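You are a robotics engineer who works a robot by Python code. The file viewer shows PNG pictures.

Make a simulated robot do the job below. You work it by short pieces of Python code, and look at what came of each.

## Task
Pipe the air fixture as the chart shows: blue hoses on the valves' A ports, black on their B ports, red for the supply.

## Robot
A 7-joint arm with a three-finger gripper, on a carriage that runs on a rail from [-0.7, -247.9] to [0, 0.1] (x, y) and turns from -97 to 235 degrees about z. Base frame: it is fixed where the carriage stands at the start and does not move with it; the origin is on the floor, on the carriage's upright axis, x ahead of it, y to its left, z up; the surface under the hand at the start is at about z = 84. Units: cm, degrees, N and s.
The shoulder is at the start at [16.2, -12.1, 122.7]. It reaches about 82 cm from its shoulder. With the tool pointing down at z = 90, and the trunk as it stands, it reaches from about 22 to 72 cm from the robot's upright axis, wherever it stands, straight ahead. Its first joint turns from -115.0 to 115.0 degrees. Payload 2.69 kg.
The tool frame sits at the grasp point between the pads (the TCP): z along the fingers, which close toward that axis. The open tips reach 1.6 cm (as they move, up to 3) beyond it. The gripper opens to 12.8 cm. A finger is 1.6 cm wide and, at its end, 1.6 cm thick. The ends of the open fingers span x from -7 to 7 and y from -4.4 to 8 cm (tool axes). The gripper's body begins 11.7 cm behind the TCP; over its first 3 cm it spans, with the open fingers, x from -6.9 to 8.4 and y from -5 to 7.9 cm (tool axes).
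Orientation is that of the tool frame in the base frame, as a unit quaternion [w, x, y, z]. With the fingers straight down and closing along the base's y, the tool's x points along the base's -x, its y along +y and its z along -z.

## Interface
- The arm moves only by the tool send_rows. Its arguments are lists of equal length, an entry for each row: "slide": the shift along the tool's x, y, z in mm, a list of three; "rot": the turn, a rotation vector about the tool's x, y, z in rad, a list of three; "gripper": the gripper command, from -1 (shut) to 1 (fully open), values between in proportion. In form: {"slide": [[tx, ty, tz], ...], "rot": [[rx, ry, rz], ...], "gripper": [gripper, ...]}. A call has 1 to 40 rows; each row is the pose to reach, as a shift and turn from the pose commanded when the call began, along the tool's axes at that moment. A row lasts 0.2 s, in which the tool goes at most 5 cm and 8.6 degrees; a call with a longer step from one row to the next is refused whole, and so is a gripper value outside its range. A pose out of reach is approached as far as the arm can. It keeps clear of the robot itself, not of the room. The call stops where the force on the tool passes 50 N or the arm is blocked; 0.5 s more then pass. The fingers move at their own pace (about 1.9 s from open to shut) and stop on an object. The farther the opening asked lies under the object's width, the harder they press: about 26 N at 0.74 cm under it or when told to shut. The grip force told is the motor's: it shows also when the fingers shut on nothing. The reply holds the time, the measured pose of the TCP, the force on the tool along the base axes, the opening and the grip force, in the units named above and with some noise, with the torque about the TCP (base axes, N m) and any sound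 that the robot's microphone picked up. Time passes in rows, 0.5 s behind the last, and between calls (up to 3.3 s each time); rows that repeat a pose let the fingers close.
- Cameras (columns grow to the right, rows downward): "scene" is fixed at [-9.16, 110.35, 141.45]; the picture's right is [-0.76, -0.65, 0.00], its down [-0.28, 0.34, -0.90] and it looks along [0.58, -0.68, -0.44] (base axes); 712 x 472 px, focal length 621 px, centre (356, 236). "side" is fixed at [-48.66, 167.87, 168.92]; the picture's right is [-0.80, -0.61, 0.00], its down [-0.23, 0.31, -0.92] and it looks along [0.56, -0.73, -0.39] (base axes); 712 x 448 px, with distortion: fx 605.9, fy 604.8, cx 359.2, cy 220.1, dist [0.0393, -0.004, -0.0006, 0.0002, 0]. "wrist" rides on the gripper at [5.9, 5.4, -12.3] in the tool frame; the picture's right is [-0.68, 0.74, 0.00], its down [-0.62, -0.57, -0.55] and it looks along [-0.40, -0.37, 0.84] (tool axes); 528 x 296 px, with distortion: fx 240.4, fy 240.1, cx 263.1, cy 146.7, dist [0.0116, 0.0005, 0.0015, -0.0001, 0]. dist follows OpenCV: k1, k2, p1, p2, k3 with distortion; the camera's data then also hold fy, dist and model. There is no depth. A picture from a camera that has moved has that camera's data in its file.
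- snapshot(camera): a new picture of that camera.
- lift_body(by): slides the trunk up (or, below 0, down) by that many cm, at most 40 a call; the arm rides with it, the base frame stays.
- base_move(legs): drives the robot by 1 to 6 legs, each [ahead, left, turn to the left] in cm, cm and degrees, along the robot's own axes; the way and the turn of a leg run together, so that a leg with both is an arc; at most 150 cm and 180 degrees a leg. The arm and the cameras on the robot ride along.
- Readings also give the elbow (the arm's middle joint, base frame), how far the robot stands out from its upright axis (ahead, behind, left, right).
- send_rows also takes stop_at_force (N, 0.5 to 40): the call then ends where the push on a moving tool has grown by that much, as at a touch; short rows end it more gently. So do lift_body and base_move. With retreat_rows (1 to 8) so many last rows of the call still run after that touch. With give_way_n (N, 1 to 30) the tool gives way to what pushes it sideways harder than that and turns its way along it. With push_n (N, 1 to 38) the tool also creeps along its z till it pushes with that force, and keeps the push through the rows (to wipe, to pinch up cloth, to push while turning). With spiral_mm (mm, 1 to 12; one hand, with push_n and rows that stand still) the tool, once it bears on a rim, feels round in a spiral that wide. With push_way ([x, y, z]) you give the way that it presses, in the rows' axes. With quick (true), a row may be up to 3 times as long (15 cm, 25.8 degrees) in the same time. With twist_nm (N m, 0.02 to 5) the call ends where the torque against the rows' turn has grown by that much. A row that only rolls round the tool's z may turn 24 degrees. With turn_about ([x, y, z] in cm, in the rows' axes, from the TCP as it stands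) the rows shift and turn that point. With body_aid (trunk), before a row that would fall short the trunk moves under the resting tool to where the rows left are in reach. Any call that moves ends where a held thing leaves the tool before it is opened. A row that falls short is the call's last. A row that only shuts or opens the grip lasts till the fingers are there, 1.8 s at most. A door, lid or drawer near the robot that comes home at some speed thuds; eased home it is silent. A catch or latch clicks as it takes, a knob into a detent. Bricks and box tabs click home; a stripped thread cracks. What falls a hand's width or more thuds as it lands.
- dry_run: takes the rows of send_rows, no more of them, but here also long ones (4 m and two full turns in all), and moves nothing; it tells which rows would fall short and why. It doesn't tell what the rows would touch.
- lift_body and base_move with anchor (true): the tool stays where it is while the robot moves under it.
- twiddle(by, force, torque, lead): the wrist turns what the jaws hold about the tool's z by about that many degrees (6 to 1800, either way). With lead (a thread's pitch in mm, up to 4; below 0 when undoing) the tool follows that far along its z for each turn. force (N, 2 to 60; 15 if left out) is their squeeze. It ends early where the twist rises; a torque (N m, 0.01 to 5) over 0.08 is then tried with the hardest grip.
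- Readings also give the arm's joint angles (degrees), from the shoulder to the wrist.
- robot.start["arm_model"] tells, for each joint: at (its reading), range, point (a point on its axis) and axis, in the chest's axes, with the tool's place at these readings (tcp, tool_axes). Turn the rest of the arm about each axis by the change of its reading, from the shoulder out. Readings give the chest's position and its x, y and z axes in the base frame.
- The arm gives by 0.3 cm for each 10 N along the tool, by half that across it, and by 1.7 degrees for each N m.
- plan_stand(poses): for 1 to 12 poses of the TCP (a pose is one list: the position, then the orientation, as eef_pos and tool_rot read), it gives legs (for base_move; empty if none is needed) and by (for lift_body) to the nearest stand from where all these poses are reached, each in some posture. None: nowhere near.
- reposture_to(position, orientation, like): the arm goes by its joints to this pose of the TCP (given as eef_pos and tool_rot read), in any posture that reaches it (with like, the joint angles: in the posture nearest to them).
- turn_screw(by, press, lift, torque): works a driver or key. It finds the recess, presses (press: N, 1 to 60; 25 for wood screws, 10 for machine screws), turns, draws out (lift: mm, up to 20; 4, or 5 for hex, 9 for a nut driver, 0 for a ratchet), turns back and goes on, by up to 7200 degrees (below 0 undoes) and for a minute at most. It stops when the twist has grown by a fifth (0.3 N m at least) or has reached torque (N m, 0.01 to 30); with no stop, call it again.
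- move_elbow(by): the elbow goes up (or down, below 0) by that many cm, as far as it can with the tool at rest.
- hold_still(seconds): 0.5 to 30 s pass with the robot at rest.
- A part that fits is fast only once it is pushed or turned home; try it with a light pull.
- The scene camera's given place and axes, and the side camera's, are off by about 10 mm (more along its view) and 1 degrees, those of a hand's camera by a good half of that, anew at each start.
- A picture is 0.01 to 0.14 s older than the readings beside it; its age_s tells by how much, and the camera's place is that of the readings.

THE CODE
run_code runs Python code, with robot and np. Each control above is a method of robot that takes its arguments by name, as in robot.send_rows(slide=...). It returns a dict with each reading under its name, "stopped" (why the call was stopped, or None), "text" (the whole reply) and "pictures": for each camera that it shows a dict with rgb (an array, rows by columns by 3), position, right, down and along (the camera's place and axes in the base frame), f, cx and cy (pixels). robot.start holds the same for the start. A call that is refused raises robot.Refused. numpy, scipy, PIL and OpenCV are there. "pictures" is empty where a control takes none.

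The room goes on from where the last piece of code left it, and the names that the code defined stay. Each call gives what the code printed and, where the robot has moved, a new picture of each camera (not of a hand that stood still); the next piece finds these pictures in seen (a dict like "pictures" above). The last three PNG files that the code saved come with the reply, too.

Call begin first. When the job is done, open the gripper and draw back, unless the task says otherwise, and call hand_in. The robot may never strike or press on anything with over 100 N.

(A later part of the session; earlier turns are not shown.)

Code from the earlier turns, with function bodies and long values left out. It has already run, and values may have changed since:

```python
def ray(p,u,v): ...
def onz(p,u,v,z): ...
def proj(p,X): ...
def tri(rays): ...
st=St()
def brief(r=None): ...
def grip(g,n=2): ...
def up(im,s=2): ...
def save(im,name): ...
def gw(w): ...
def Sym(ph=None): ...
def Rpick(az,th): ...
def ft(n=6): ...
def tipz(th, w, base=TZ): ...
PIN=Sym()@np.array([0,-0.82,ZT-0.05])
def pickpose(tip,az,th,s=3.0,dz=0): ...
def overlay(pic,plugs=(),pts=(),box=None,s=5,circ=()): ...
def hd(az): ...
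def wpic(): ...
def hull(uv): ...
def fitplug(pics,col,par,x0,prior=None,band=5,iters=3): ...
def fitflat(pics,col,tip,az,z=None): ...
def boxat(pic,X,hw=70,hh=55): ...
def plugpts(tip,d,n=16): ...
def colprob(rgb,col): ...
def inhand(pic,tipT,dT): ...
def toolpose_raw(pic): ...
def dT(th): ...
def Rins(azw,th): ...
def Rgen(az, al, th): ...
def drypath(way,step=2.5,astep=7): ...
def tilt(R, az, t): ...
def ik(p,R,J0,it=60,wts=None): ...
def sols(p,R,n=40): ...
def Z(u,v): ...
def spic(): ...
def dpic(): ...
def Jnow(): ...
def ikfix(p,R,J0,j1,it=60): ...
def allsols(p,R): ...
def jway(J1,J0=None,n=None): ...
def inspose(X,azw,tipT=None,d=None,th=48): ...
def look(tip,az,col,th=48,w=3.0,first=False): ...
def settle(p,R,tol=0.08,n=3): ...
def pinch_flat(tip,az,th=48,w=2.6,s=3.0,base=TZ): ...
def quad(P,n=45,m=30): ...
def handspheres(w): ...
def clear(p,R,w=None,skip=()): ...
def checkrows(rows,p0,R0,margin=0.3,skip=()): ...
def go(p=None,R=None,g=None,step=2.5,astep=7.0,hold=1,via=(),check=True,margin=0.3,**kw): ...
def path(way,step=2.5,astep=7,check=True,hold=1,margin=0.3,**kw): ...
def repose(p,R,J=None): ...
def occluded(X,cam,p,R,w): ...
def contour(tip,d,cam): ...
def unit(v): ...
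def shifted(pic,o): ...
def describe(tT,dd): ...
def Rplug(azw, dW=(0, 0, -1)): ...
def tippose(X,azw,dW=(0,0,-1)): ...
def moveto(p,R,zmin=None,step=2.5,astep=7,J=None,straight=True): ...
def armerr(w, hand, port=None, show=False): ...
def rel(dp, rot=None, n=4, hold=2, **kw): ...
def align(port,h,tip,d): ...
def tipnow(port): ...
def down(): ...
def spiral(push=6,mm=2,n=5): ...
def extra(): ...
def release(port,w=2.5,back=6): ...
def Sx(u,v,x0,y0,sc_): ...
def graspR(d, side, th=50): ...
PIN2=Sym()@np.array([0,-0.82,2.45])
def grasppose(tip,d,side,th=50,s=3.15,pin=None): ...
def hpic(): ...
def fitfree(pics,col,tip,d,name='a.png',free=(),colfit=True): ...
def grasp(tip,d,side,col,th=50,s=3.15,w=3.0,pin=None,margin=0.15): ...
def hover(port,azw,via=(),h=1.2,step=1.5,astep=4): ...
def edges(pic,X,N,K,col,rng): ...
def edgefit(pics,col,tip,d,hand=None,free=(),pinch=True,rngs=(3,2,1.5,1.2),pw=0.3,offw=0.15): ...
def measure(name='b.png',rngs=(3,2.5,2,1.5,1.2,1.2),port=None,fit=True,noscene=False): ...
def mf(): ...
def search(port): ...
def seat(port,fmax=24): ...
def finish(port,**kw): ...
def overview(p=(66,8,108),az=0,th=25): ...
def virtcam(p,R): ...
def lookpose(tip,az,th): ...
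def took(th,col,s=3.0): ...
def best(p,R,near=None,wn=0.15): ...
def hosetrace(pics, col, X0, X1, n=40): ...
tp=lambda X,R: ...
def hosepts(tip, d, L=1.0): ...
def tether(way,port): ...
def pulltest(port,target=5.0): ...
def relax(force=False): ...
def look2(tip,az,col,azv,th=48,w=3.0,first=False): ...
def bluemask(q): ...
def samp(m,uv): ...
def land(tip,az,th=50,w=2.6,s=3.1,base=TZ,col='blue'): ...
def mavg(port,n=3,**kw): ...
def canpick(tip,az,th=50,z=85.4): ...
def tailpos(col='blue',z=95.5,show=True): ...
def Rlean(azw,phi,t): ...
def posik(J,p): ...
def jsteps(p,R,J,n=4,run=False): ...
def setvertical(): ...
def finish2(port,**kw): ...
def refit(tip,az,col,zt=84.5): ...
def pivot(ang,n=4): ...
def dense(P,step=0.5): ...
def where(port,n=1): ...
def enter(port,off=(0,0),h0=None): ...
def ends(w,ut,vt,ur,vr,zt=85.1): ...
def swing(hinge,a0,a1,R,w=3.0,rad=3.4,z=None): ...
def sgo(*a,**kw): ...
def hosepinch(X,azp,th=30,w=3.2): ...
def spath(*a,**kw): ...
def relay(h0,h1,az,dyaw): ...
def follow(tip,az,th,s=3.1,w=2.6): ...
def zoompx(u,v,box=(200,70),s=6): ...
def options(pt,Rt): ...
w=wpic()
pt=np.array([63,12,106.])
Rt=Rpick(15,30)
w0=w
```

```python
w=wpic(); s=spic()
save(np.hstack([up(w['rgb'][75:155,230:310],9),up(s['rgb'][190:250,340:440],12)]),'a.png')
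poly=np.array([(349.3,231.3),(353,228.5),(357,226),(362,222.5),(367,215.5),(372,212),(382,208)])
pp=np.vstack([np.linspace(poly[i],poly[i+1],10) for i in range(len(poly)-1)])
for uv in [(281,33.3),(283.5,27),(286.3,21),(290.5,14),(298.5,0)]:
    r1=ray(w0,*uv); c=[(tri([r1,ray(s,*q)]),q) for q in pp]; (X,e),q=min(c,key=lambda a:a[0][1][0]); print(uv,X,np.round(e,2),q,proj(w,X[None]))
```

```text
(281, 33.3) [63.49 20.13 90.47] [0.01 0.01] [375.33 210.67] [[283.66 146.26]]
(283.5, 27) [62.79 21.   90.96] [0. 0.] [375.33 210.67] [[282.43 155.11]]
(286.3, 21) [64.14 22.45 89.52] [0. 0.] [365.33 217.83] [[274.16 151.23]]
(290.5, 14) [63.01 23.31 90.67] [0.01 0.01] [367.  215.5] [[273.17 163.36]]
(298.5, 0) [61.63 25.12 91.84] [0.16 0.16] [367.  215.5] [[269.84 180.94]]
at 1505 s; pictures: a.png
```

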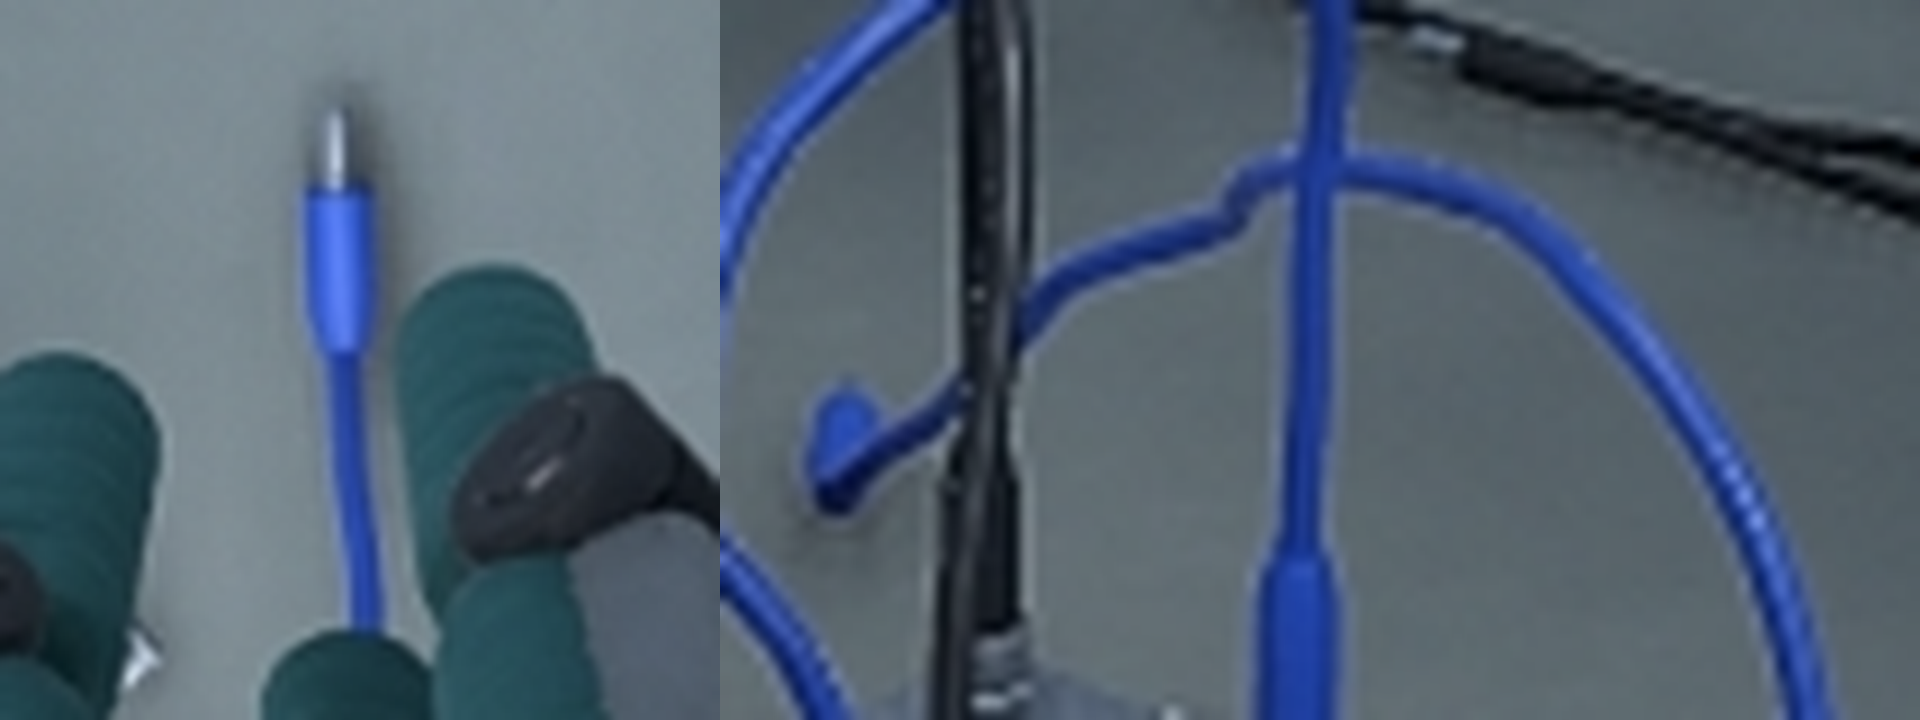

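```python
t0,r0,a0=ends(w,266.7,86.2,267.5,114,zt=84.7)
print(tri([ray(w0,281,33.3),ray(w,267.5,114)]),tri([ray(w0,278.3,55.8),ray(w,266.7,86.2)]))
poly=np.array([(267.5,114),(268.3,128),(270,138),(270.5,144),(272,160)])
pp=np.vstack([np.linspace(poly[i],poly[i+1],20) for i in range(len(poly)-1)])
for uv in [(283.5,27),(286.3,21),(290.5,14),(298.5,0)]:
    r1=ray(w0,*uv); c=[(tri([r1,ray(w,*q)]),q) for q in pp]; (X,e),q=min(c,key=lambda a:a[0][1][0]); print(uv,X,np.round(e,2),q,proj(s,X[None]))
print(PIN,PIN2,Sym())
for tipxy,a in [((60,5),-55),((56,3),-60),((50,2),-60),((50,2),-75),((42,1),-70),((42,1),-90),((64,8),-45),((64,10),-30)]:
    print(tipxy,a,canpick(tipxy,a,44))
```

```text
tip [72.08 17.8  84.7 ] hinge [69.47 21.5  84.35] az -54.8 len 4.54
(array([69.48, 21.55, 84.56]), [0.14846414919231413, 0.14846414919234155]) (array([72.14, 17.92, 84.6 ]), [0.0656933092957525, 0.06569330929574113])
(283.5, 27) [67.18 22.26 86.66] [0.01 0.01] [268.75 130.63] [[354.38 226.34]]
(286.3, 21) [65.3  22.82 88.38] [0. 0.] [270.58 144.84] [[359.64 222.09]]
(290.5, 14) [63.51 23.46 90.15] [0.05 0.05] [272. 160.] [[364.48 217.47]]
(298.5, 0) [63.86 25.39 89.08] [1. 1.] [272. 160.] [[356.76 225.18]]
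[-0.71  0.41  2.9 ] [-0.71  0.41  2.45] [[-0.5   0.87  0.  ]
 [-0.87 -0.5   0.  ]
 [ 0.    0.    1.  ]]
(60, 5) -55 (20, array([ -60.,   82.,   79.,   77., -101.,   45.,  -18.]), [(6.94, 'SB'), (8.44, 'cylS')])
(56, 3) -60 (21, array([ -60.,   83.,   76.,   86.,  100.,  -47., -164.]), [(8.42, 'SB'), (9.39, 'cylS')])
(50, 2) -60 (22, array([ -75.,   98.,   75.,   92., -111.,   47.,   -1.]), [(9.17, 'LA'), (10.2, 'cylL')])
(50, 2) -75 (20, array([  15.,  -22.,   71.,  114.,  120.,  -49., -130.]), [(8.43, 'SB'), (9.28, 'cylS')])
(42, 1) -70 (22, array([  30.,  -57.,   72.,  127.,  118.,  -41., -113.]), [(9.85, 'LA'), (10.21, 'cylL')])
(42, 1) -90 (20, array([  15.,  -24.,   71.,  118.,  133.,  -45., -127.]), [(9.31, 'LA'), (10.09, 'cylL')])
(64, 8) -45 (19, array([ -60.,   82.,   80.,   74., -105.,   40.,  -20.]), [(5.89, 'SB'), (7.09, 'SA')])
(64, 10) -30 (21, array([ -75.,  100.,   80.,   74., -123.,   30.,  -13.]), [(7.66, 'SB'), (8.25, 'cylS')])
at 1505 s; pictures: none, as the robot has not moved
```

```python
h0=np.array([69.48,21.53]); X=np.array([67.65,22.1,86.2])
Rp=Rpick(15,30); pp_=X-Rp@PIN2
sgo(pp_-9*Rp[:,2]+[0,-1,4],Rp,g=gw(3.2),step=2)
hosepinch(X,15)
```

```text
[(1.39, 'table'), (3.67, 'plate')]
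pos [67.15 22.06 88.79] z [ 0.48  0.12 -0.87] x [ 0.85 -0.29  0.43] F [0.4, -0.7, 0.3] T [0.03, 0.0, -0.03] w 0.85 ff 17.7 stop None J [-36.8, 65.8, 70.9, 80.6, -82.4, -7.5, -75.7]
at 1513 s; pictures: scene, wrist, side, a.png
```

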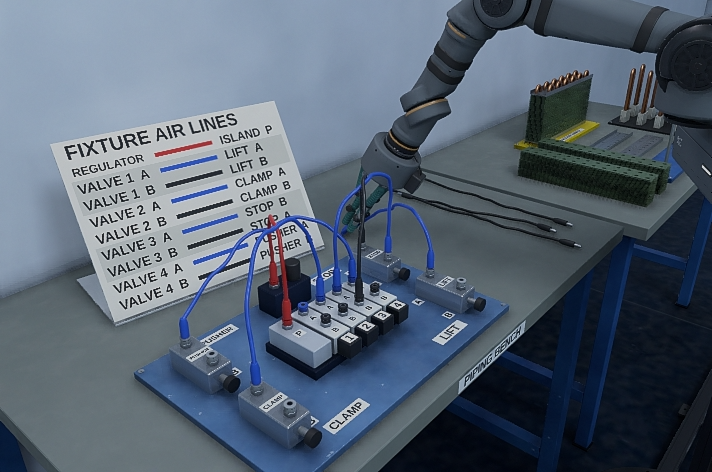

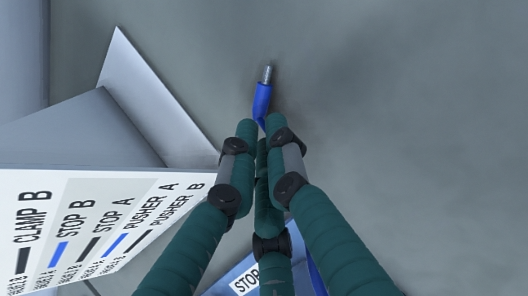

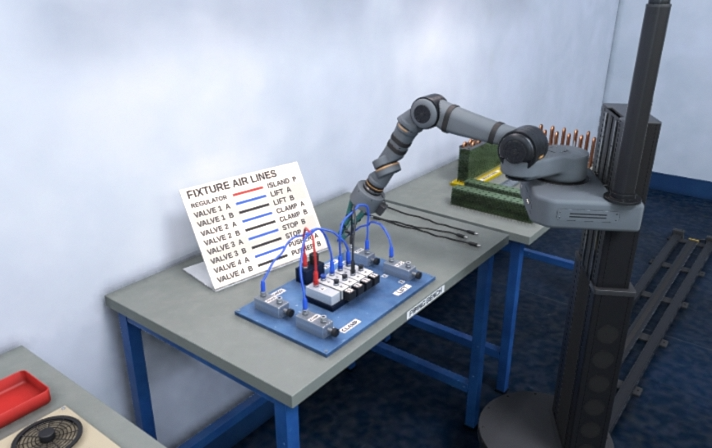

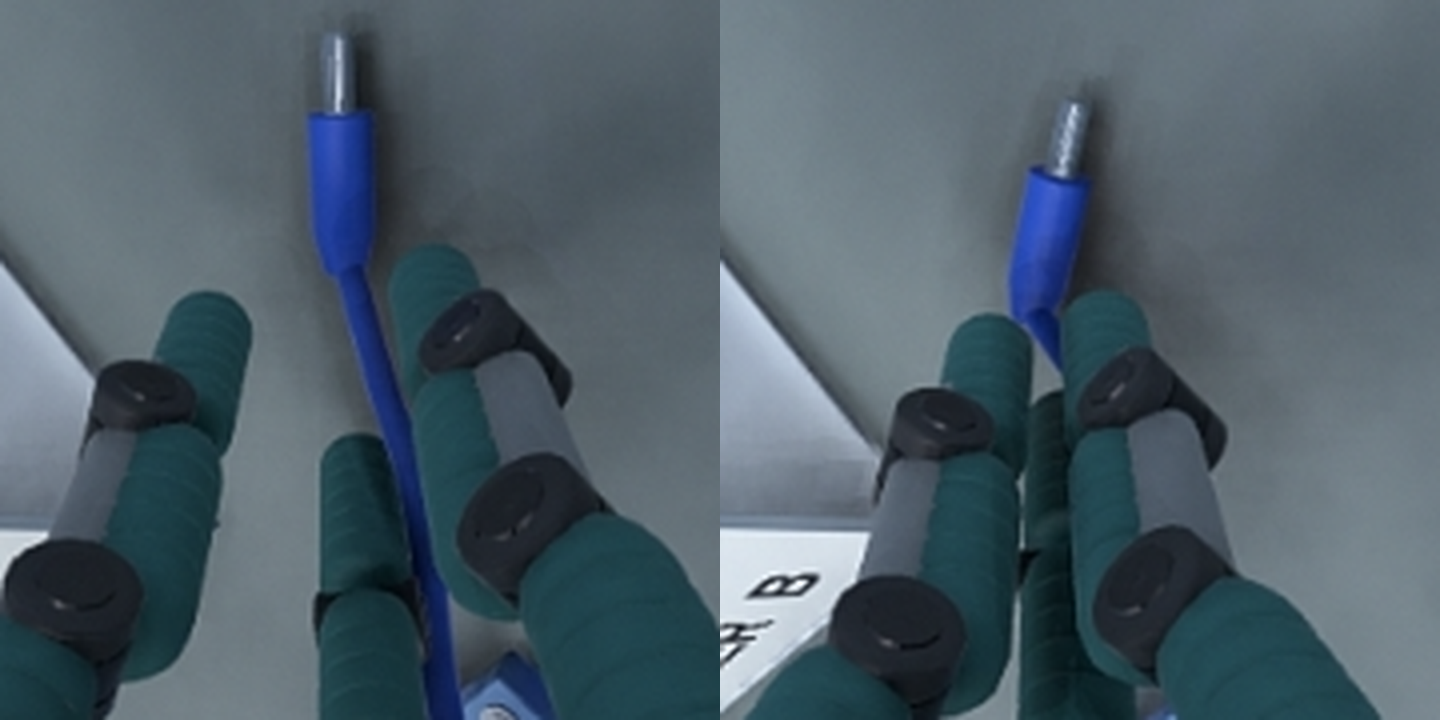

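```python
w=wpic(); h0=onz(w,258,118,84.5)[:2]; print(h0)
relay(h0,np.array([59.3,11.0]),-45,-35)
```

```text
[69.88 23.08]
pos [56.46 11.82 88.9 ] z [ 0.47 -0.17 -0.87] x [ 0.54 -0.72  0.43] F [0.0, -0.2, 0.9] T [0.0, 0.0, -0.04] w 0.85 ff 18.2 stop None J [-78.0, 110.0, 71.9, 77.4, -79.4, 11.0, -60.2]
at 1532 s; pictures: scene, wrist, side, b.png
```

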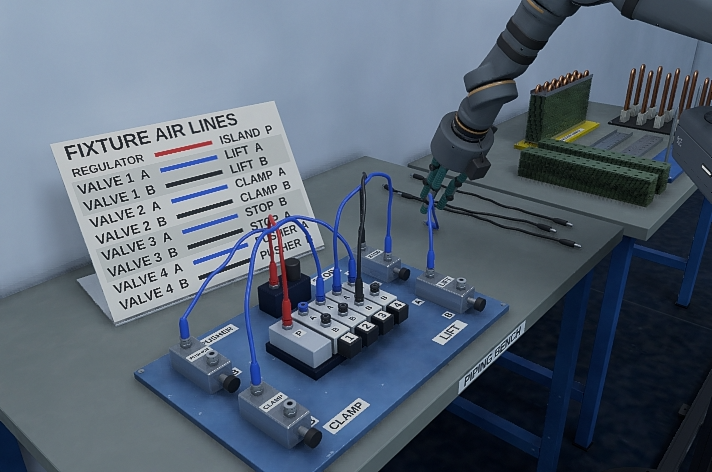

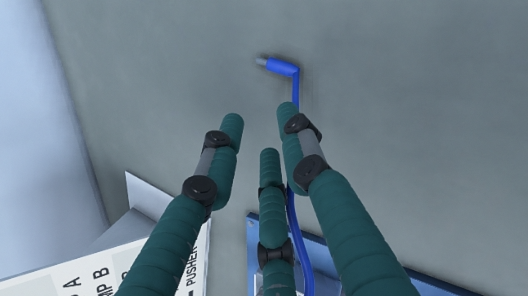

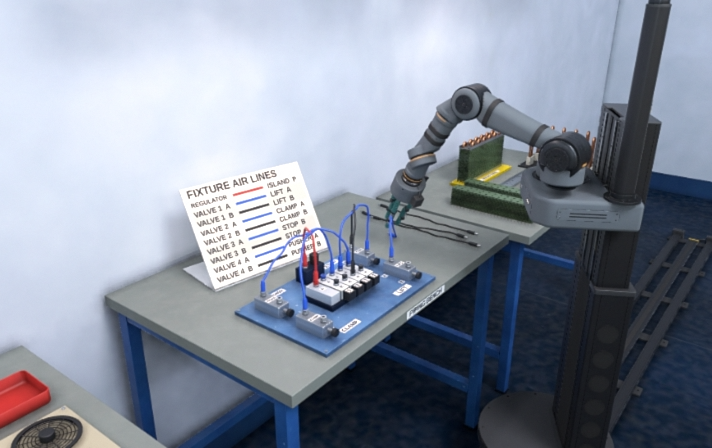

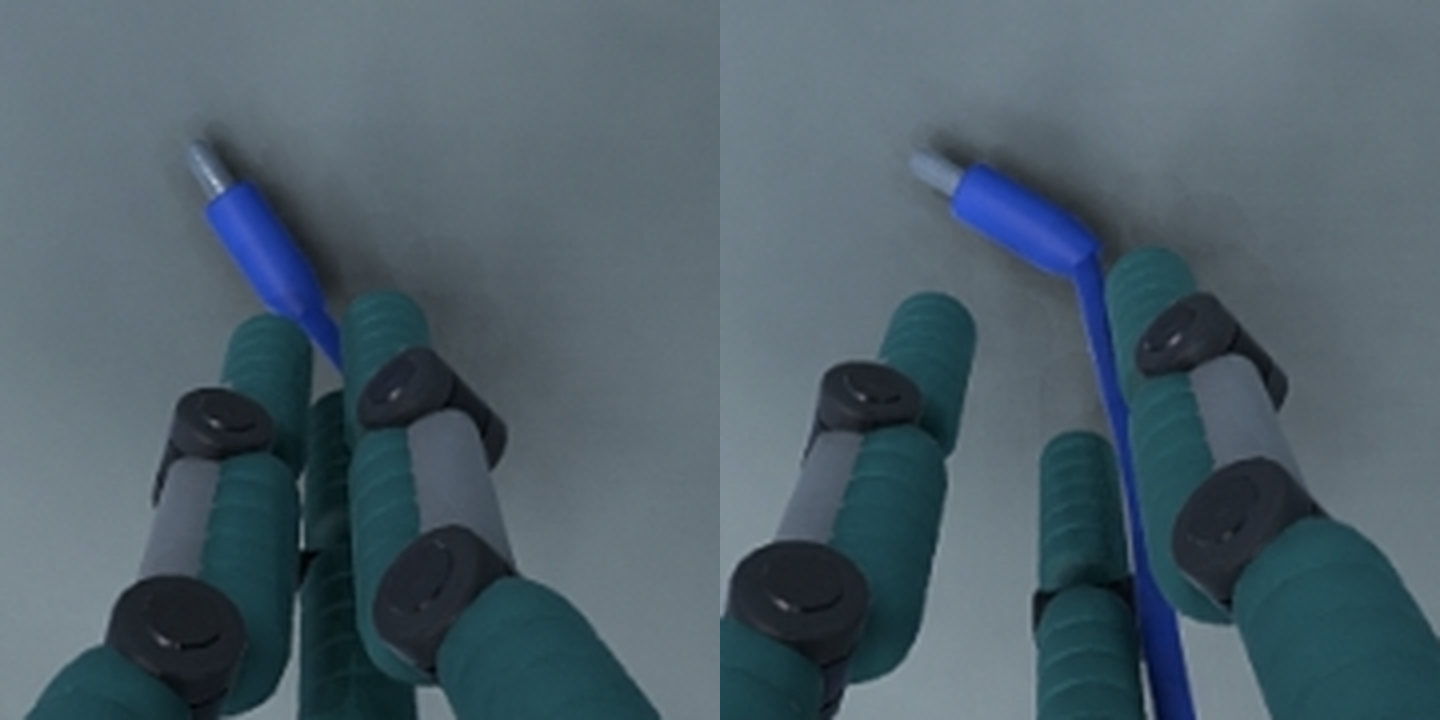

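```python
w=hpic(); s=spic()
save(np.hstack([up(w['rgb'][40:120,240:320],9),up(s['rgb'][190:250,400:460],12)]),'a.png'); brief()
```

```text
pos [55.02 12.24 93.51] z [ 0.47 -0.17 -0.87] x [ 0.54 -0.72  0.43] F [-0.7, 0.0, 0.7] T [0.02, -0.03, 0.0] w 3.05 ff 0.1 stop None J [-78.9, 110.2, 62.5, 86.6, -77.9, 11.5, -61.4]
at 1534 s; pictures: a.png
```

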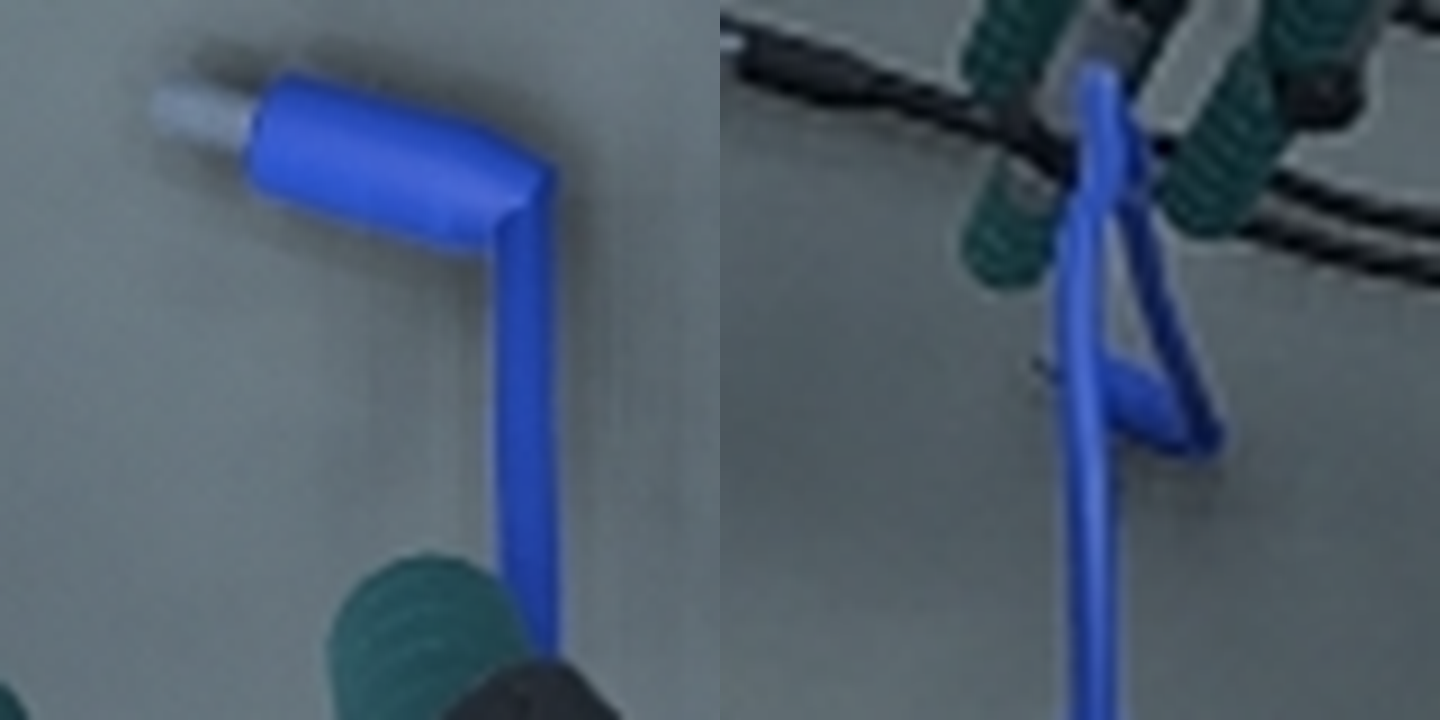

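```python
t0,r0,a0=ends(w,*zoompx(152,105,(240,40),9),*zoompx(528,215,(240,40),9),zt=84.8)
poly=np.array([(440.3,226.5),(437,217),(434,207),(433,198)])
pp=np.vstack([np.linspace(poly[i],poly[i+1],20) for i in range(len(poly)-1)])
for uv in [zoompx(528,215,(240,40),9),zoompx(526,400,(240,40),9),zoompx(530,600,(240,40),9)]:
    r1=ray(w,*uv); c=[(tri([r1,ray(s,*q)]),q) for q in pp]; (X,e),q=min(c,key=lambda a:a[0][1][0]); print(uv,X,np.round(e,2),q)
print(onz(s,440.3,226.5,84.35))
```

```text
tip [60.6   6.57 84.8 ] hinge [56.5   7.56 84.35] az -13.6 len 4.24
(298.22222222222223, 63.44444444444444) [56.26  7.52 85.02] [0.01 0.01] [439.61 224.5 ]
(298.0, 84.0) [55.62  9.05 86.47] [0.02 0.02] [438.56 221.5 ]
(298.44444444444446, 106.22222222222223) [54.95 10.58 87.99] [0.02 0.02] [437.35 218.  ]
[56.37  7.04 84.35]
at 1534 s; pictures: none, as the robot has not moved
```

```python
tipB=np.r_[r0[:2],84.5]+4.45*hd(-14)
p,R=pickpose(tipB,-16,42,3.1); print(p,clear(p,R,2.6)[:3])
sgo(np.r_[p[:2],p[2]+6]+2.5*hd(-16)-1.5*hd(74),R,g=gw(2.6),step=1,astep=3,hold=2); brief()
w=hpic(); save(overlay(w,[(tipB,hd(-14))],box=(200,50,330,180),s=6),'a.png')
```

```text
[56.56  7.71 87.2 ] [(0.04, 'table'), (12.86, 'plate'), (14.83, 'cylL')]
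pos [58.59  5.69 93.05] z [ 0.64 -0.18 -0.75] x [ 0.48 -0.66  0.57] F [0.2, 0.2, -0.4] T [-0.01, 0.05, -0.01] w 2.6 ff 0.0 stop None J [-99.7, 135.3, 75.6, 66.3, -115.9, 9.2, -30.0]
at 1537 s; pictures: scene, wrist, side, a.png
```

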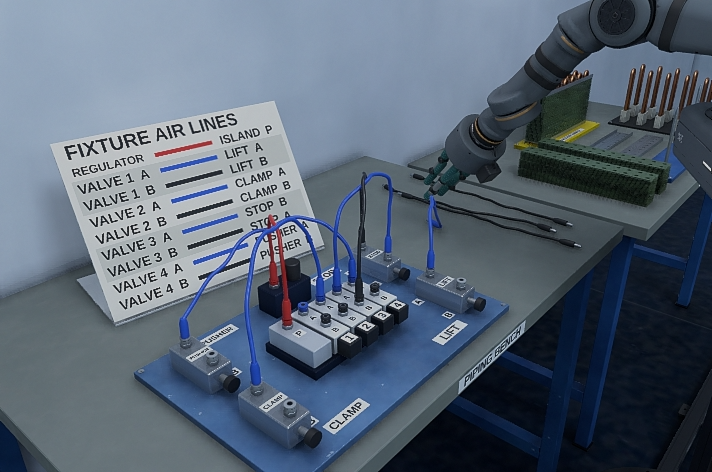

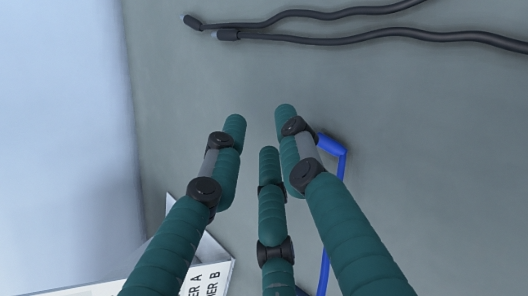

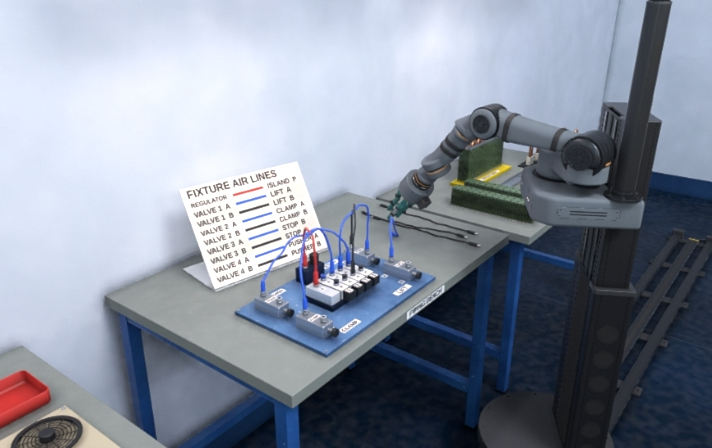

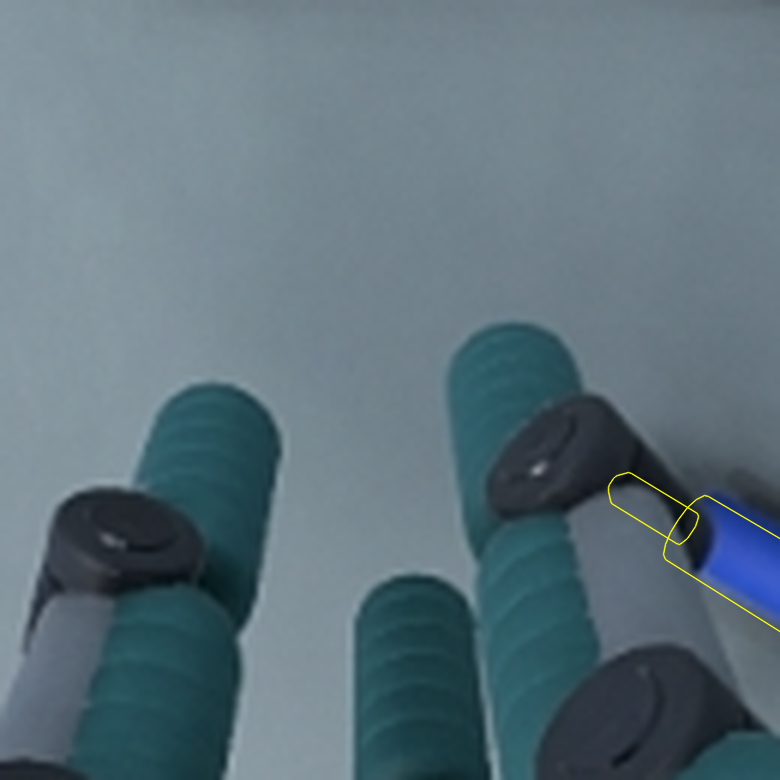

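```python
pl,Rl=lookpose(tipB,-16,42); print(pl)
o=options(st.p+[0,-1,3],st.R)
```

```text
[58.45 10.29 91.2 ]
[ -75.  117.   63.   91.   15.  -19. -151.] range [56.  5. 92.] [59. 10. 96.]
[ -60.  104.   59.  104.   10.  -29. -144.] range [56.  5. 91.] [59. 12. 96.]
[ -45.   90.   56.  116.   11.  -39. -140.] range [55.  5. 90.] [59. 14. 96.]
[ -30.   74.   54.  127.   15.  -50. -136.] range [54.  5. 89.] [59. 17. 96.]
[ -15.   56.   54.  136.   21.  -60. -132.] range [54.  5. 89.] [60. 21. 96.]
[   0.   33.   54.  143.   29.  -69. -126.] range [54.  5. 88.] [60. 25. 96.]
[  45.  -43.   54.  140.   52.  -62. -120.] range [57.  5. 88.] [63. 33. 96.]
[  60.  -63.   54.  133. -149.   54.   23.] range [59.  5. 92.] [68. 18. 96.]
[  60.  -63.   54.  133.   59.  -54. -129.] range [59.  5. 89.] [66. 33. 96.]
[  75.  -81.   55.  123. -137.   47.   15.] range [59.  5. 92.] [71. 19. 96.]
[  75.  -81.   55.  123.   67.  -47. -141.] range [59.  5. 90.] [70. 32. 96.]
at 1537 s; pictures: none, as the robot has not moved
```

```python
sgo(st.p+[1,-2,5],step=1.5)
S=allsols(st.p,st.R); J=min(S,key=lambda J:abs(J[0]+60)+abs(J[4]-10)); print(np.round(J))
seq=jsteps(st.p.copy(),st.R.copy(),J,n=3,run=False)
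```

```text
[ -60.  105.   56.  102.    8.  -23. -145.]
[-80. 125.  63.  80. -73.  -4. -71.] [59.56  3.76 98.14] z [ 0.61 -0.1  -0.78] (10.78, 'table')
[ -69.  118.   59.   91.  -33.  -14. -108.] [59.56  3.76 98.14] z [ 0.64 -0.08 -0.77] (10.73, 'table')
[ -60.  105.   56.  102.    8.  -23. -145.] [59.56  3.76 98.14] z [ 0.64 -0.18 -0.75] (10.97, 'table')
at 1538 s; pictures: scene, wrist, side
```

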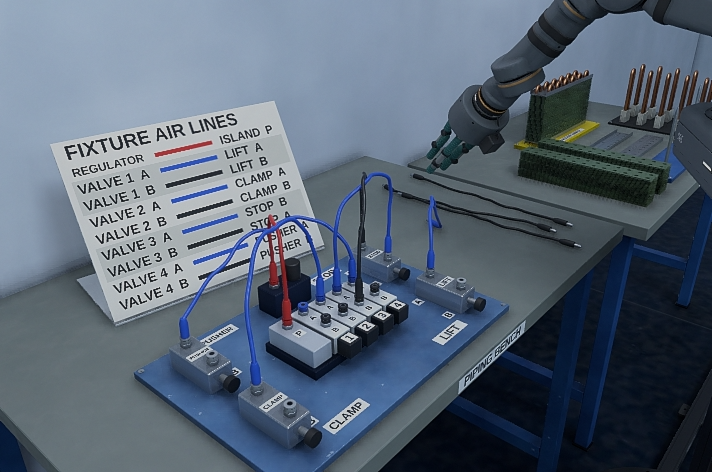

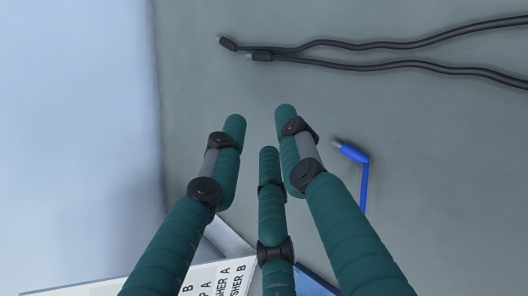

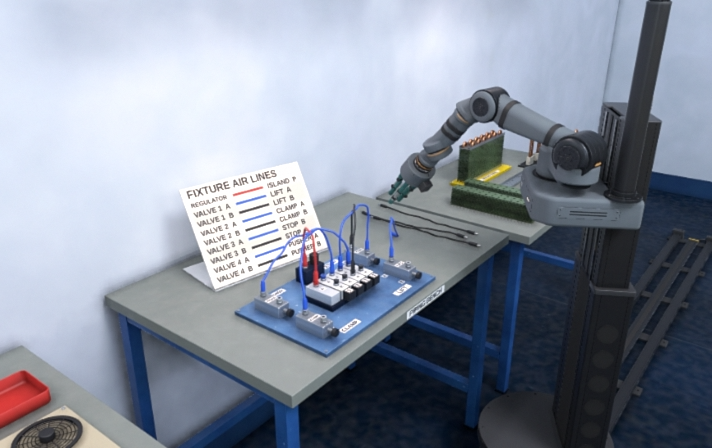

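```python
seq=jsteps(st.p.copy(),st.R.copy(),J,n=3,run=True); brief()
w=hpic(); t1,a1,e=fitflat([w],'blue',tipB,-14); print(t1,a1,e)
sgo(pl+[0.5,-0.5,0],Rl,step=1.2,hold=2); brief()
w2=hpic(); t2,a2,e=fitflat([w2],'blue',t1,a1); print(t2,a2,e)
save(np.hstack([overlay(w,[(t1,hd(a1))],box=boxat(w,t1-2.5*hd(a1),40,40),s=9),overlay(w2,[(t2,hd(a2))],box=boxat(w2,t2-2.5*hd(a2),40,40),s=9)]),'a.png')
```

```text
[-80. 125.  63.  80. -73.  -4. -71.] [59.56  3.76 98.14] z [ 0.61 -0.1  -0.78] (10.78, 'table')
[ -69.  118.   59.   91.  -33.  -14. -108.] [59.56  3.76 98.14] z [ 0.64 -0.08 -0.77] (10.73, 'table')
[ -60.  105.   56.  102.    8.  -23. -145.] [59.56  3.76 98.14] z [ 0.64 -0.18 -0.75] (10.97, 'table')
pos [59.55  3.77 98.03] z [ 0.65 -0.19 -0.74] x [ 0.48 -0.66  0.58] F [0.2, 0.3, -0.2] T [0.01, 0.05, 0.01] w 2.64 ff 0.1 stop None J [-58.3, 103.9, 54.2, 104.0, 7.5, -23.4, -144.7]
[60.51  6.44 84.5 ] -13.798666070020571 0.2622385717600371
pos [58.98  9.99 91.37] z [ 0.64 -0.18 -0.75] x [ 0.48 -0.66  0.57] F [0.0, -0.3, -0.5] T [0.02, -0.02, 0.01] w 2.59 ff 0.1 stop None J [-61.0, 97.2, 65.2, 101.3, 22.9, -33.1, -146.4]
[60.52  6.36 84.5 ] -13.098492627219002 0.2576467289849091
at 1545 s; pictures: scene, wrist, side, a.png
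```

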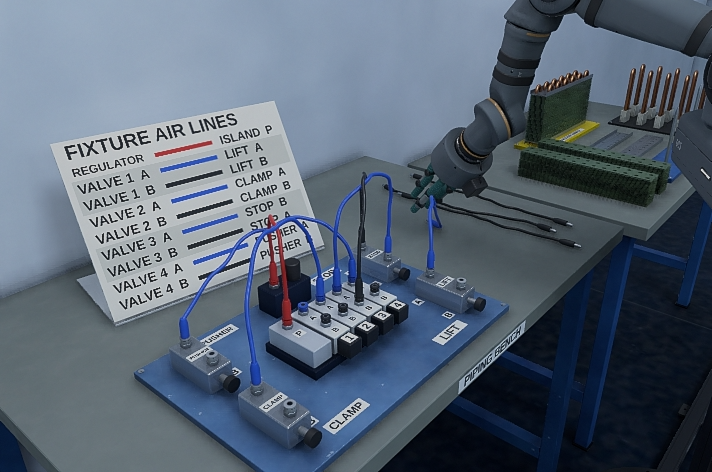

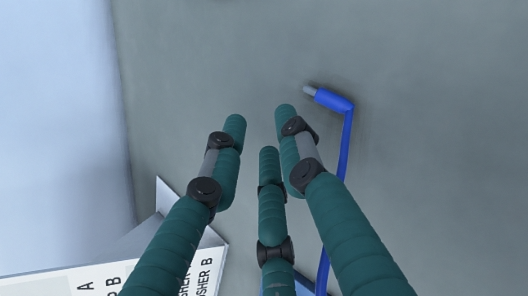

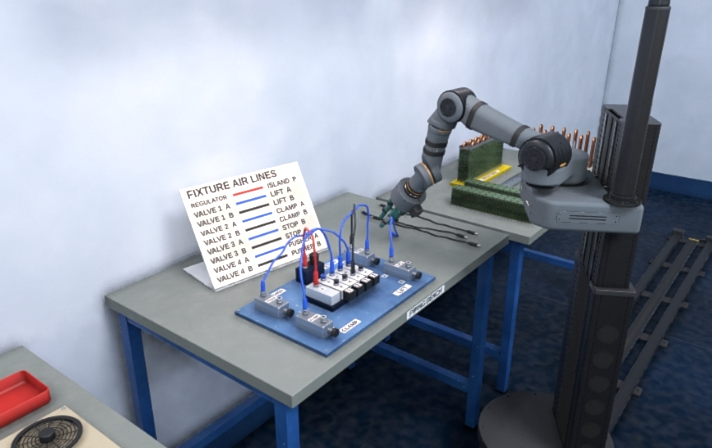

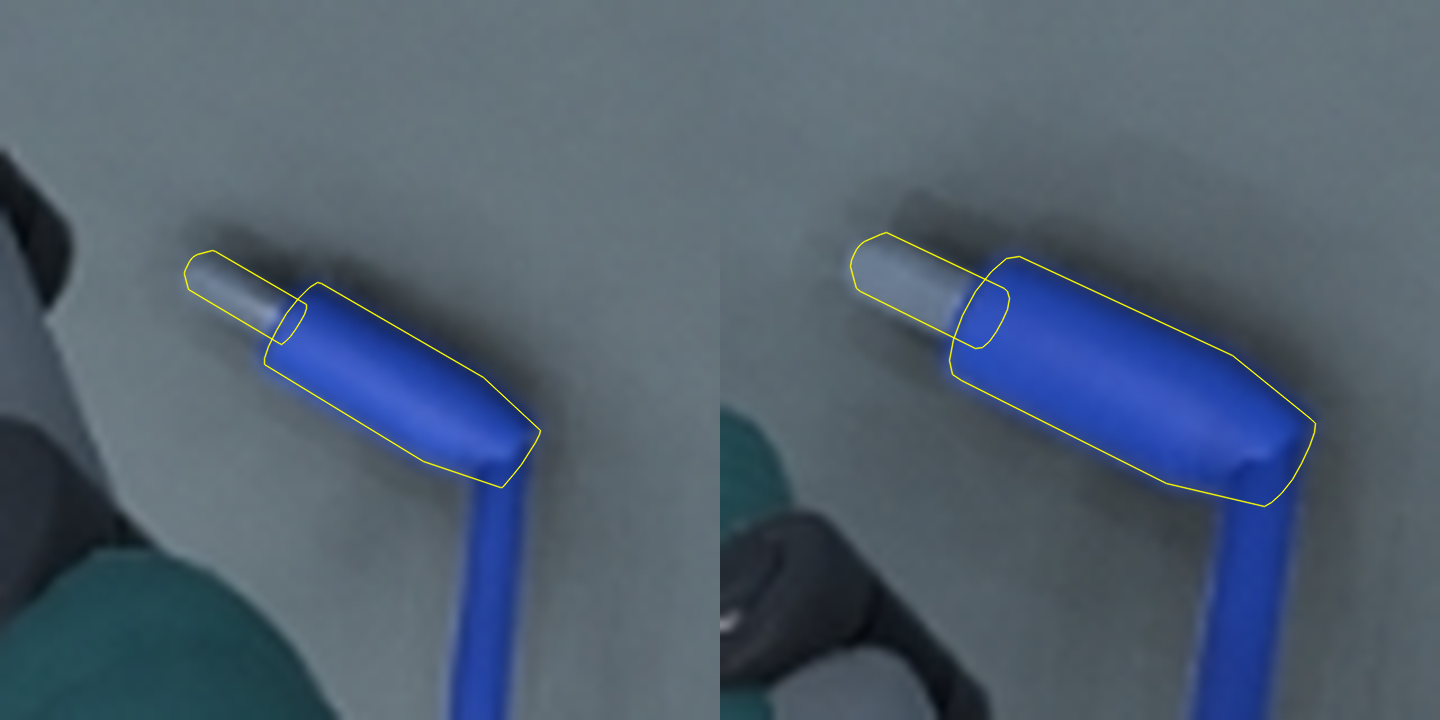

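```python
c=t2-3.05*hd(a2); azh=-16; tipH=c+3.05*hd(azh)
print(land(tipH,azh,42,2.6,3.05,col='blue')); brief()
```

```text
STOPPED stopped in row 8: the force on the tool changed by as much as was asked; the commanded pose now lies on the row's line, as far along as the tool got
touch at [56.29  7.32 87.44] expected [56.27  7.42] 87.33
True
pos [56.3   7.32 87.42] z [ 0.64 -0.18 -0.74] x [ 0.48 -0.66  0.58] F [-1.5, -1.2, 4.3] T [-0.08, 0.08, -0.01] w 2.58 ff 0.1 stop None J [-63.7, 104.3, 72.9, 99.7, 17.3, -40.0, -140.9]
at 1551 s; pictures: scene, wrist, side, a.png
```

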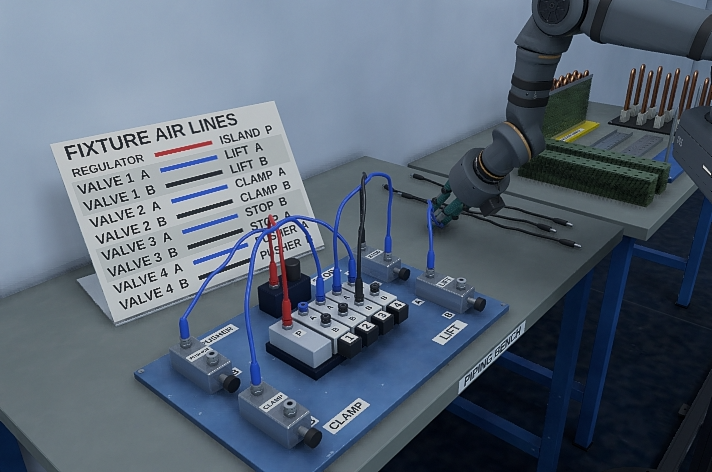

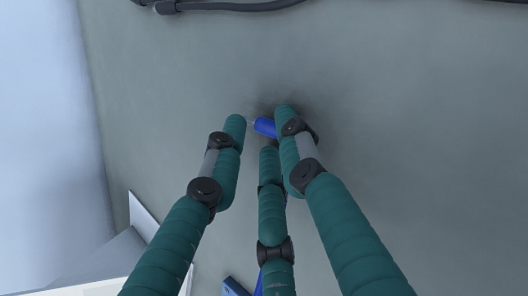

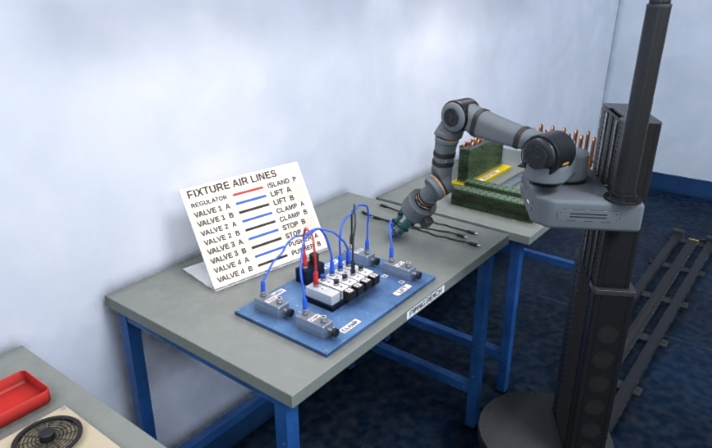

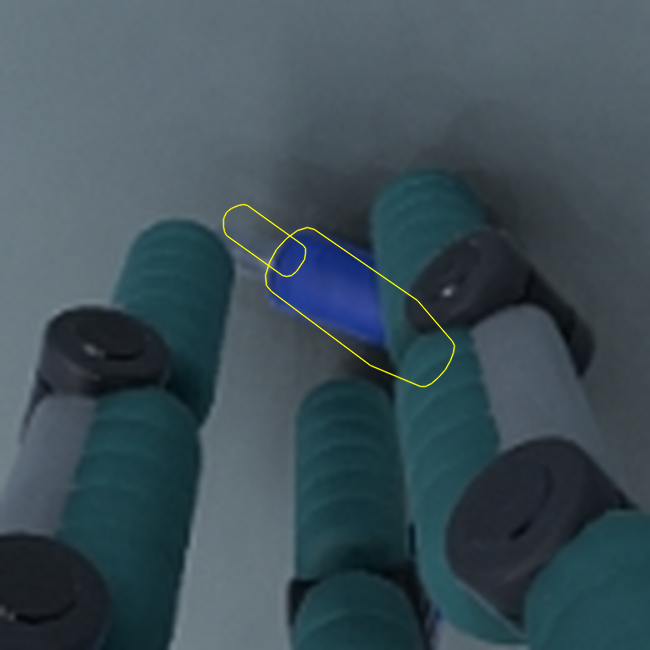

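```python
t3,a3=refit(tipH+[0,0.3,0],-3,'blue')
print(t3,a3,(t3-3.05*hd(a3))-(tipH-3.05*hd(azh)))
```

```text
refit [60.8   6.59 84.5 ] -2.5 len 3.17
[60.63  6.59 84.5 ] -2.5170091703193234 [ 0.03 -0.32  0.  ]
at 1551 s; pictures: a.png
```

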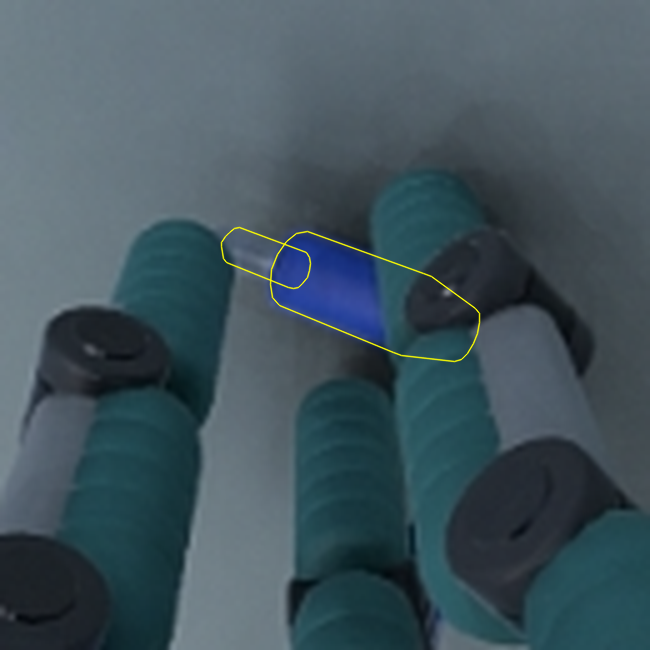

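```python
grip(-1,3); brief()
sgo(st.p+[-0.8,1.2,4],step=0.7,hold=2,check=False); brief()
tip,d=measure(noscene=True)
```

```text
pos [56.42  7.36 87.2 ] z [ 0.64 -0.19 -0.74] x [ 0.48 -0.66  0.58] F [0.2, 0.0, 0.2] T [-0.02, 0.0, 0.0] w 1.6 ff 25.9 stop None J [-63.6, 104.1, 73.2, 99.5, 17.6, -40.2, -141.0]
pos [55.66  8.5  91.23] z [ 0.64 -0.19 -0.74] x [ 0.48 -0.66  0.58] F [0.4, 0.3, -0.3] T [0.03, -0.02, 0.03] w 1.6 ff 26.0 stop None J [-66.0, 104.5, 65.4, 105.8, 19.8, -38.4, -142.4]
th 25.9 yaw 2.0 tip(sym) [0.12 2.07 3.93]  s 3.21  cross z 2.53 x 0.00 | scene off [0. 0.] | arm err [0. 0. 0.] [] | d [ 0.93 -0.23  0.28] | tip [59.75  7.5  89.66]
at 1554 s; pictures: scene, wrist, side, b.png
```

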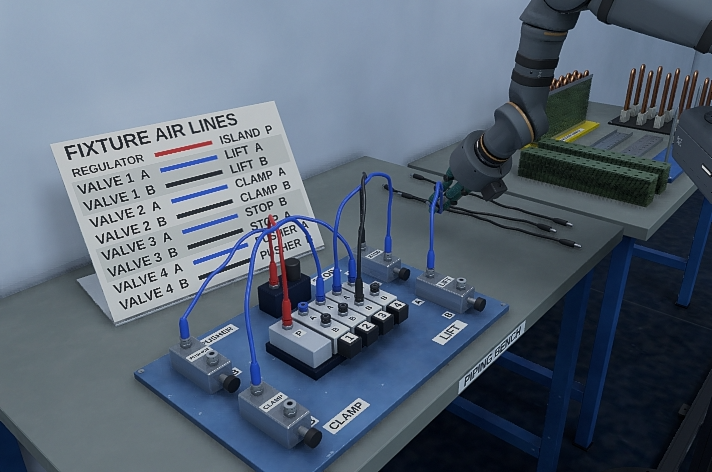

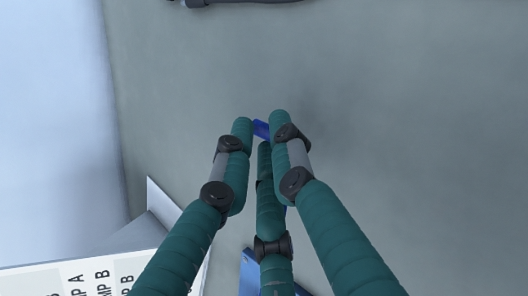

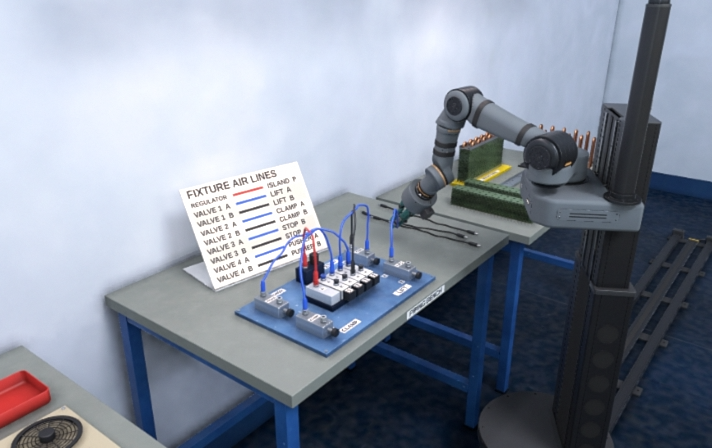

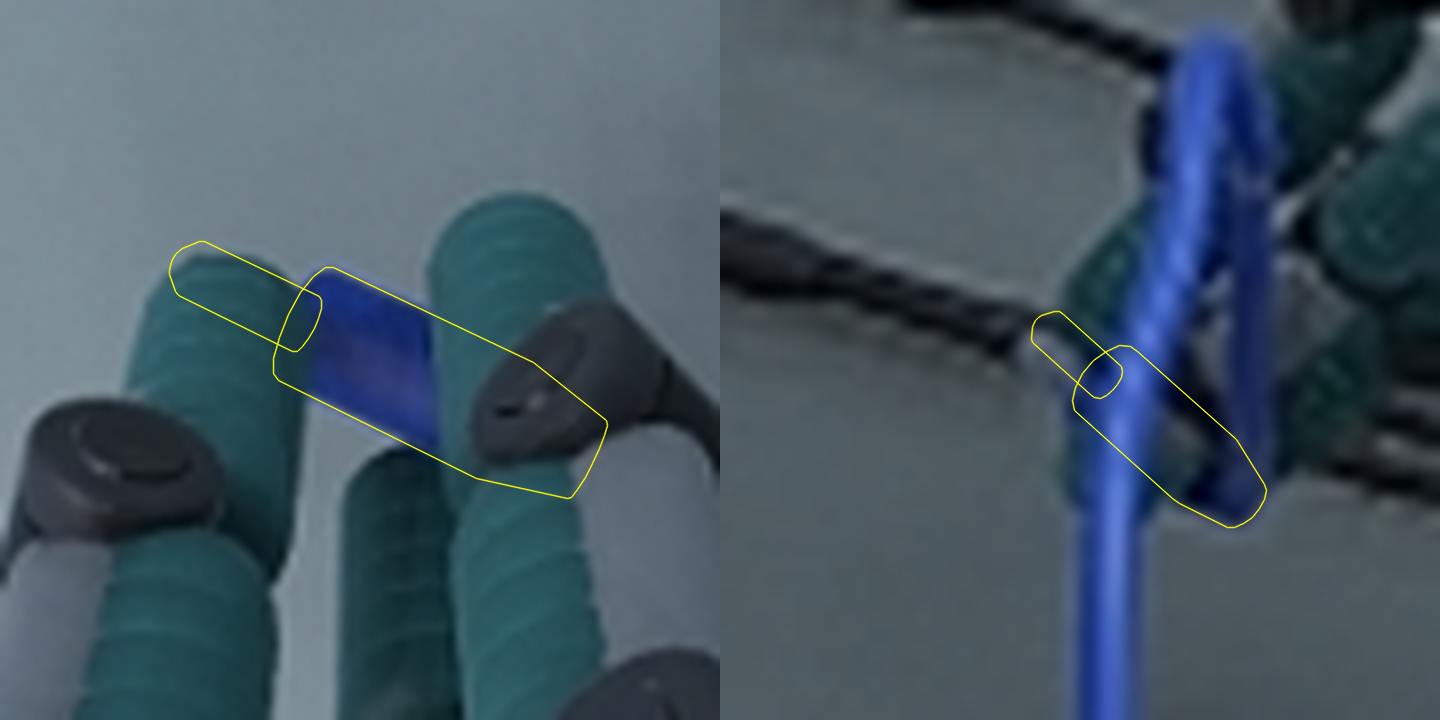

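```python
azn=-63
hinge=np.array([56.2,7.4]); tipN=np.r_[hinge,84.5]+4.45*hd(azn)
pN,RN=pickpose(tipN,azn-2,27,3.21); zN=tipz(27,1.6); print(pN,zN,clear(pN,RN)[:2])
way=[(np.r_[pN[:2],zN+3],RN),(np.r_[pN[:2],zN+0.8],RN)]
print(drypath(way,1,3)[:200])
spath(way,step=1,astep=3,hold=2); settle(np.r_[pN[:2],zN+0.8],RN)
go(np.r_[pN[:2],zN-0.6],RN,step=0.15,hold=0,stop_at_force=2.5,check=False); print(st.p[2]-zN); brief()
grip(gw(2.6),3); w=hpic(); save(overlay(w,[(tipN,hd(azn))],box=(200,70,330,200),s=5),'a.png')
```

```text
[56.62  6.88 87.46] 87.25485404593897 [(0.28, 'table'), (12.06, 'SA')]
every row is in reach
STOPPED stopped in row 7: the force on the tool changed by as much as was asked; the commanded pose now lies on the row's line, as far along as the tool got
0.15514595406102671
pos [56.63  6.85 87.41] z [ 0.19 -0.42 -0.89] x [-0.13 -0.91  0.4 ] F [0.1, 0.0, 0.9] T [0.02, 0.02, 0.0] w 1.6 ff 26.2 stop stopped in row 7: the force on the tool changed by as much as was asked; the commanded pose now lies on the row's line, as far along as the tool got J [-10.3, 32.0, 67.0, 104.9, 97.6, -30.3, -160.3]
at 1563 s; pictures: scene, wrist, side, a.png
```

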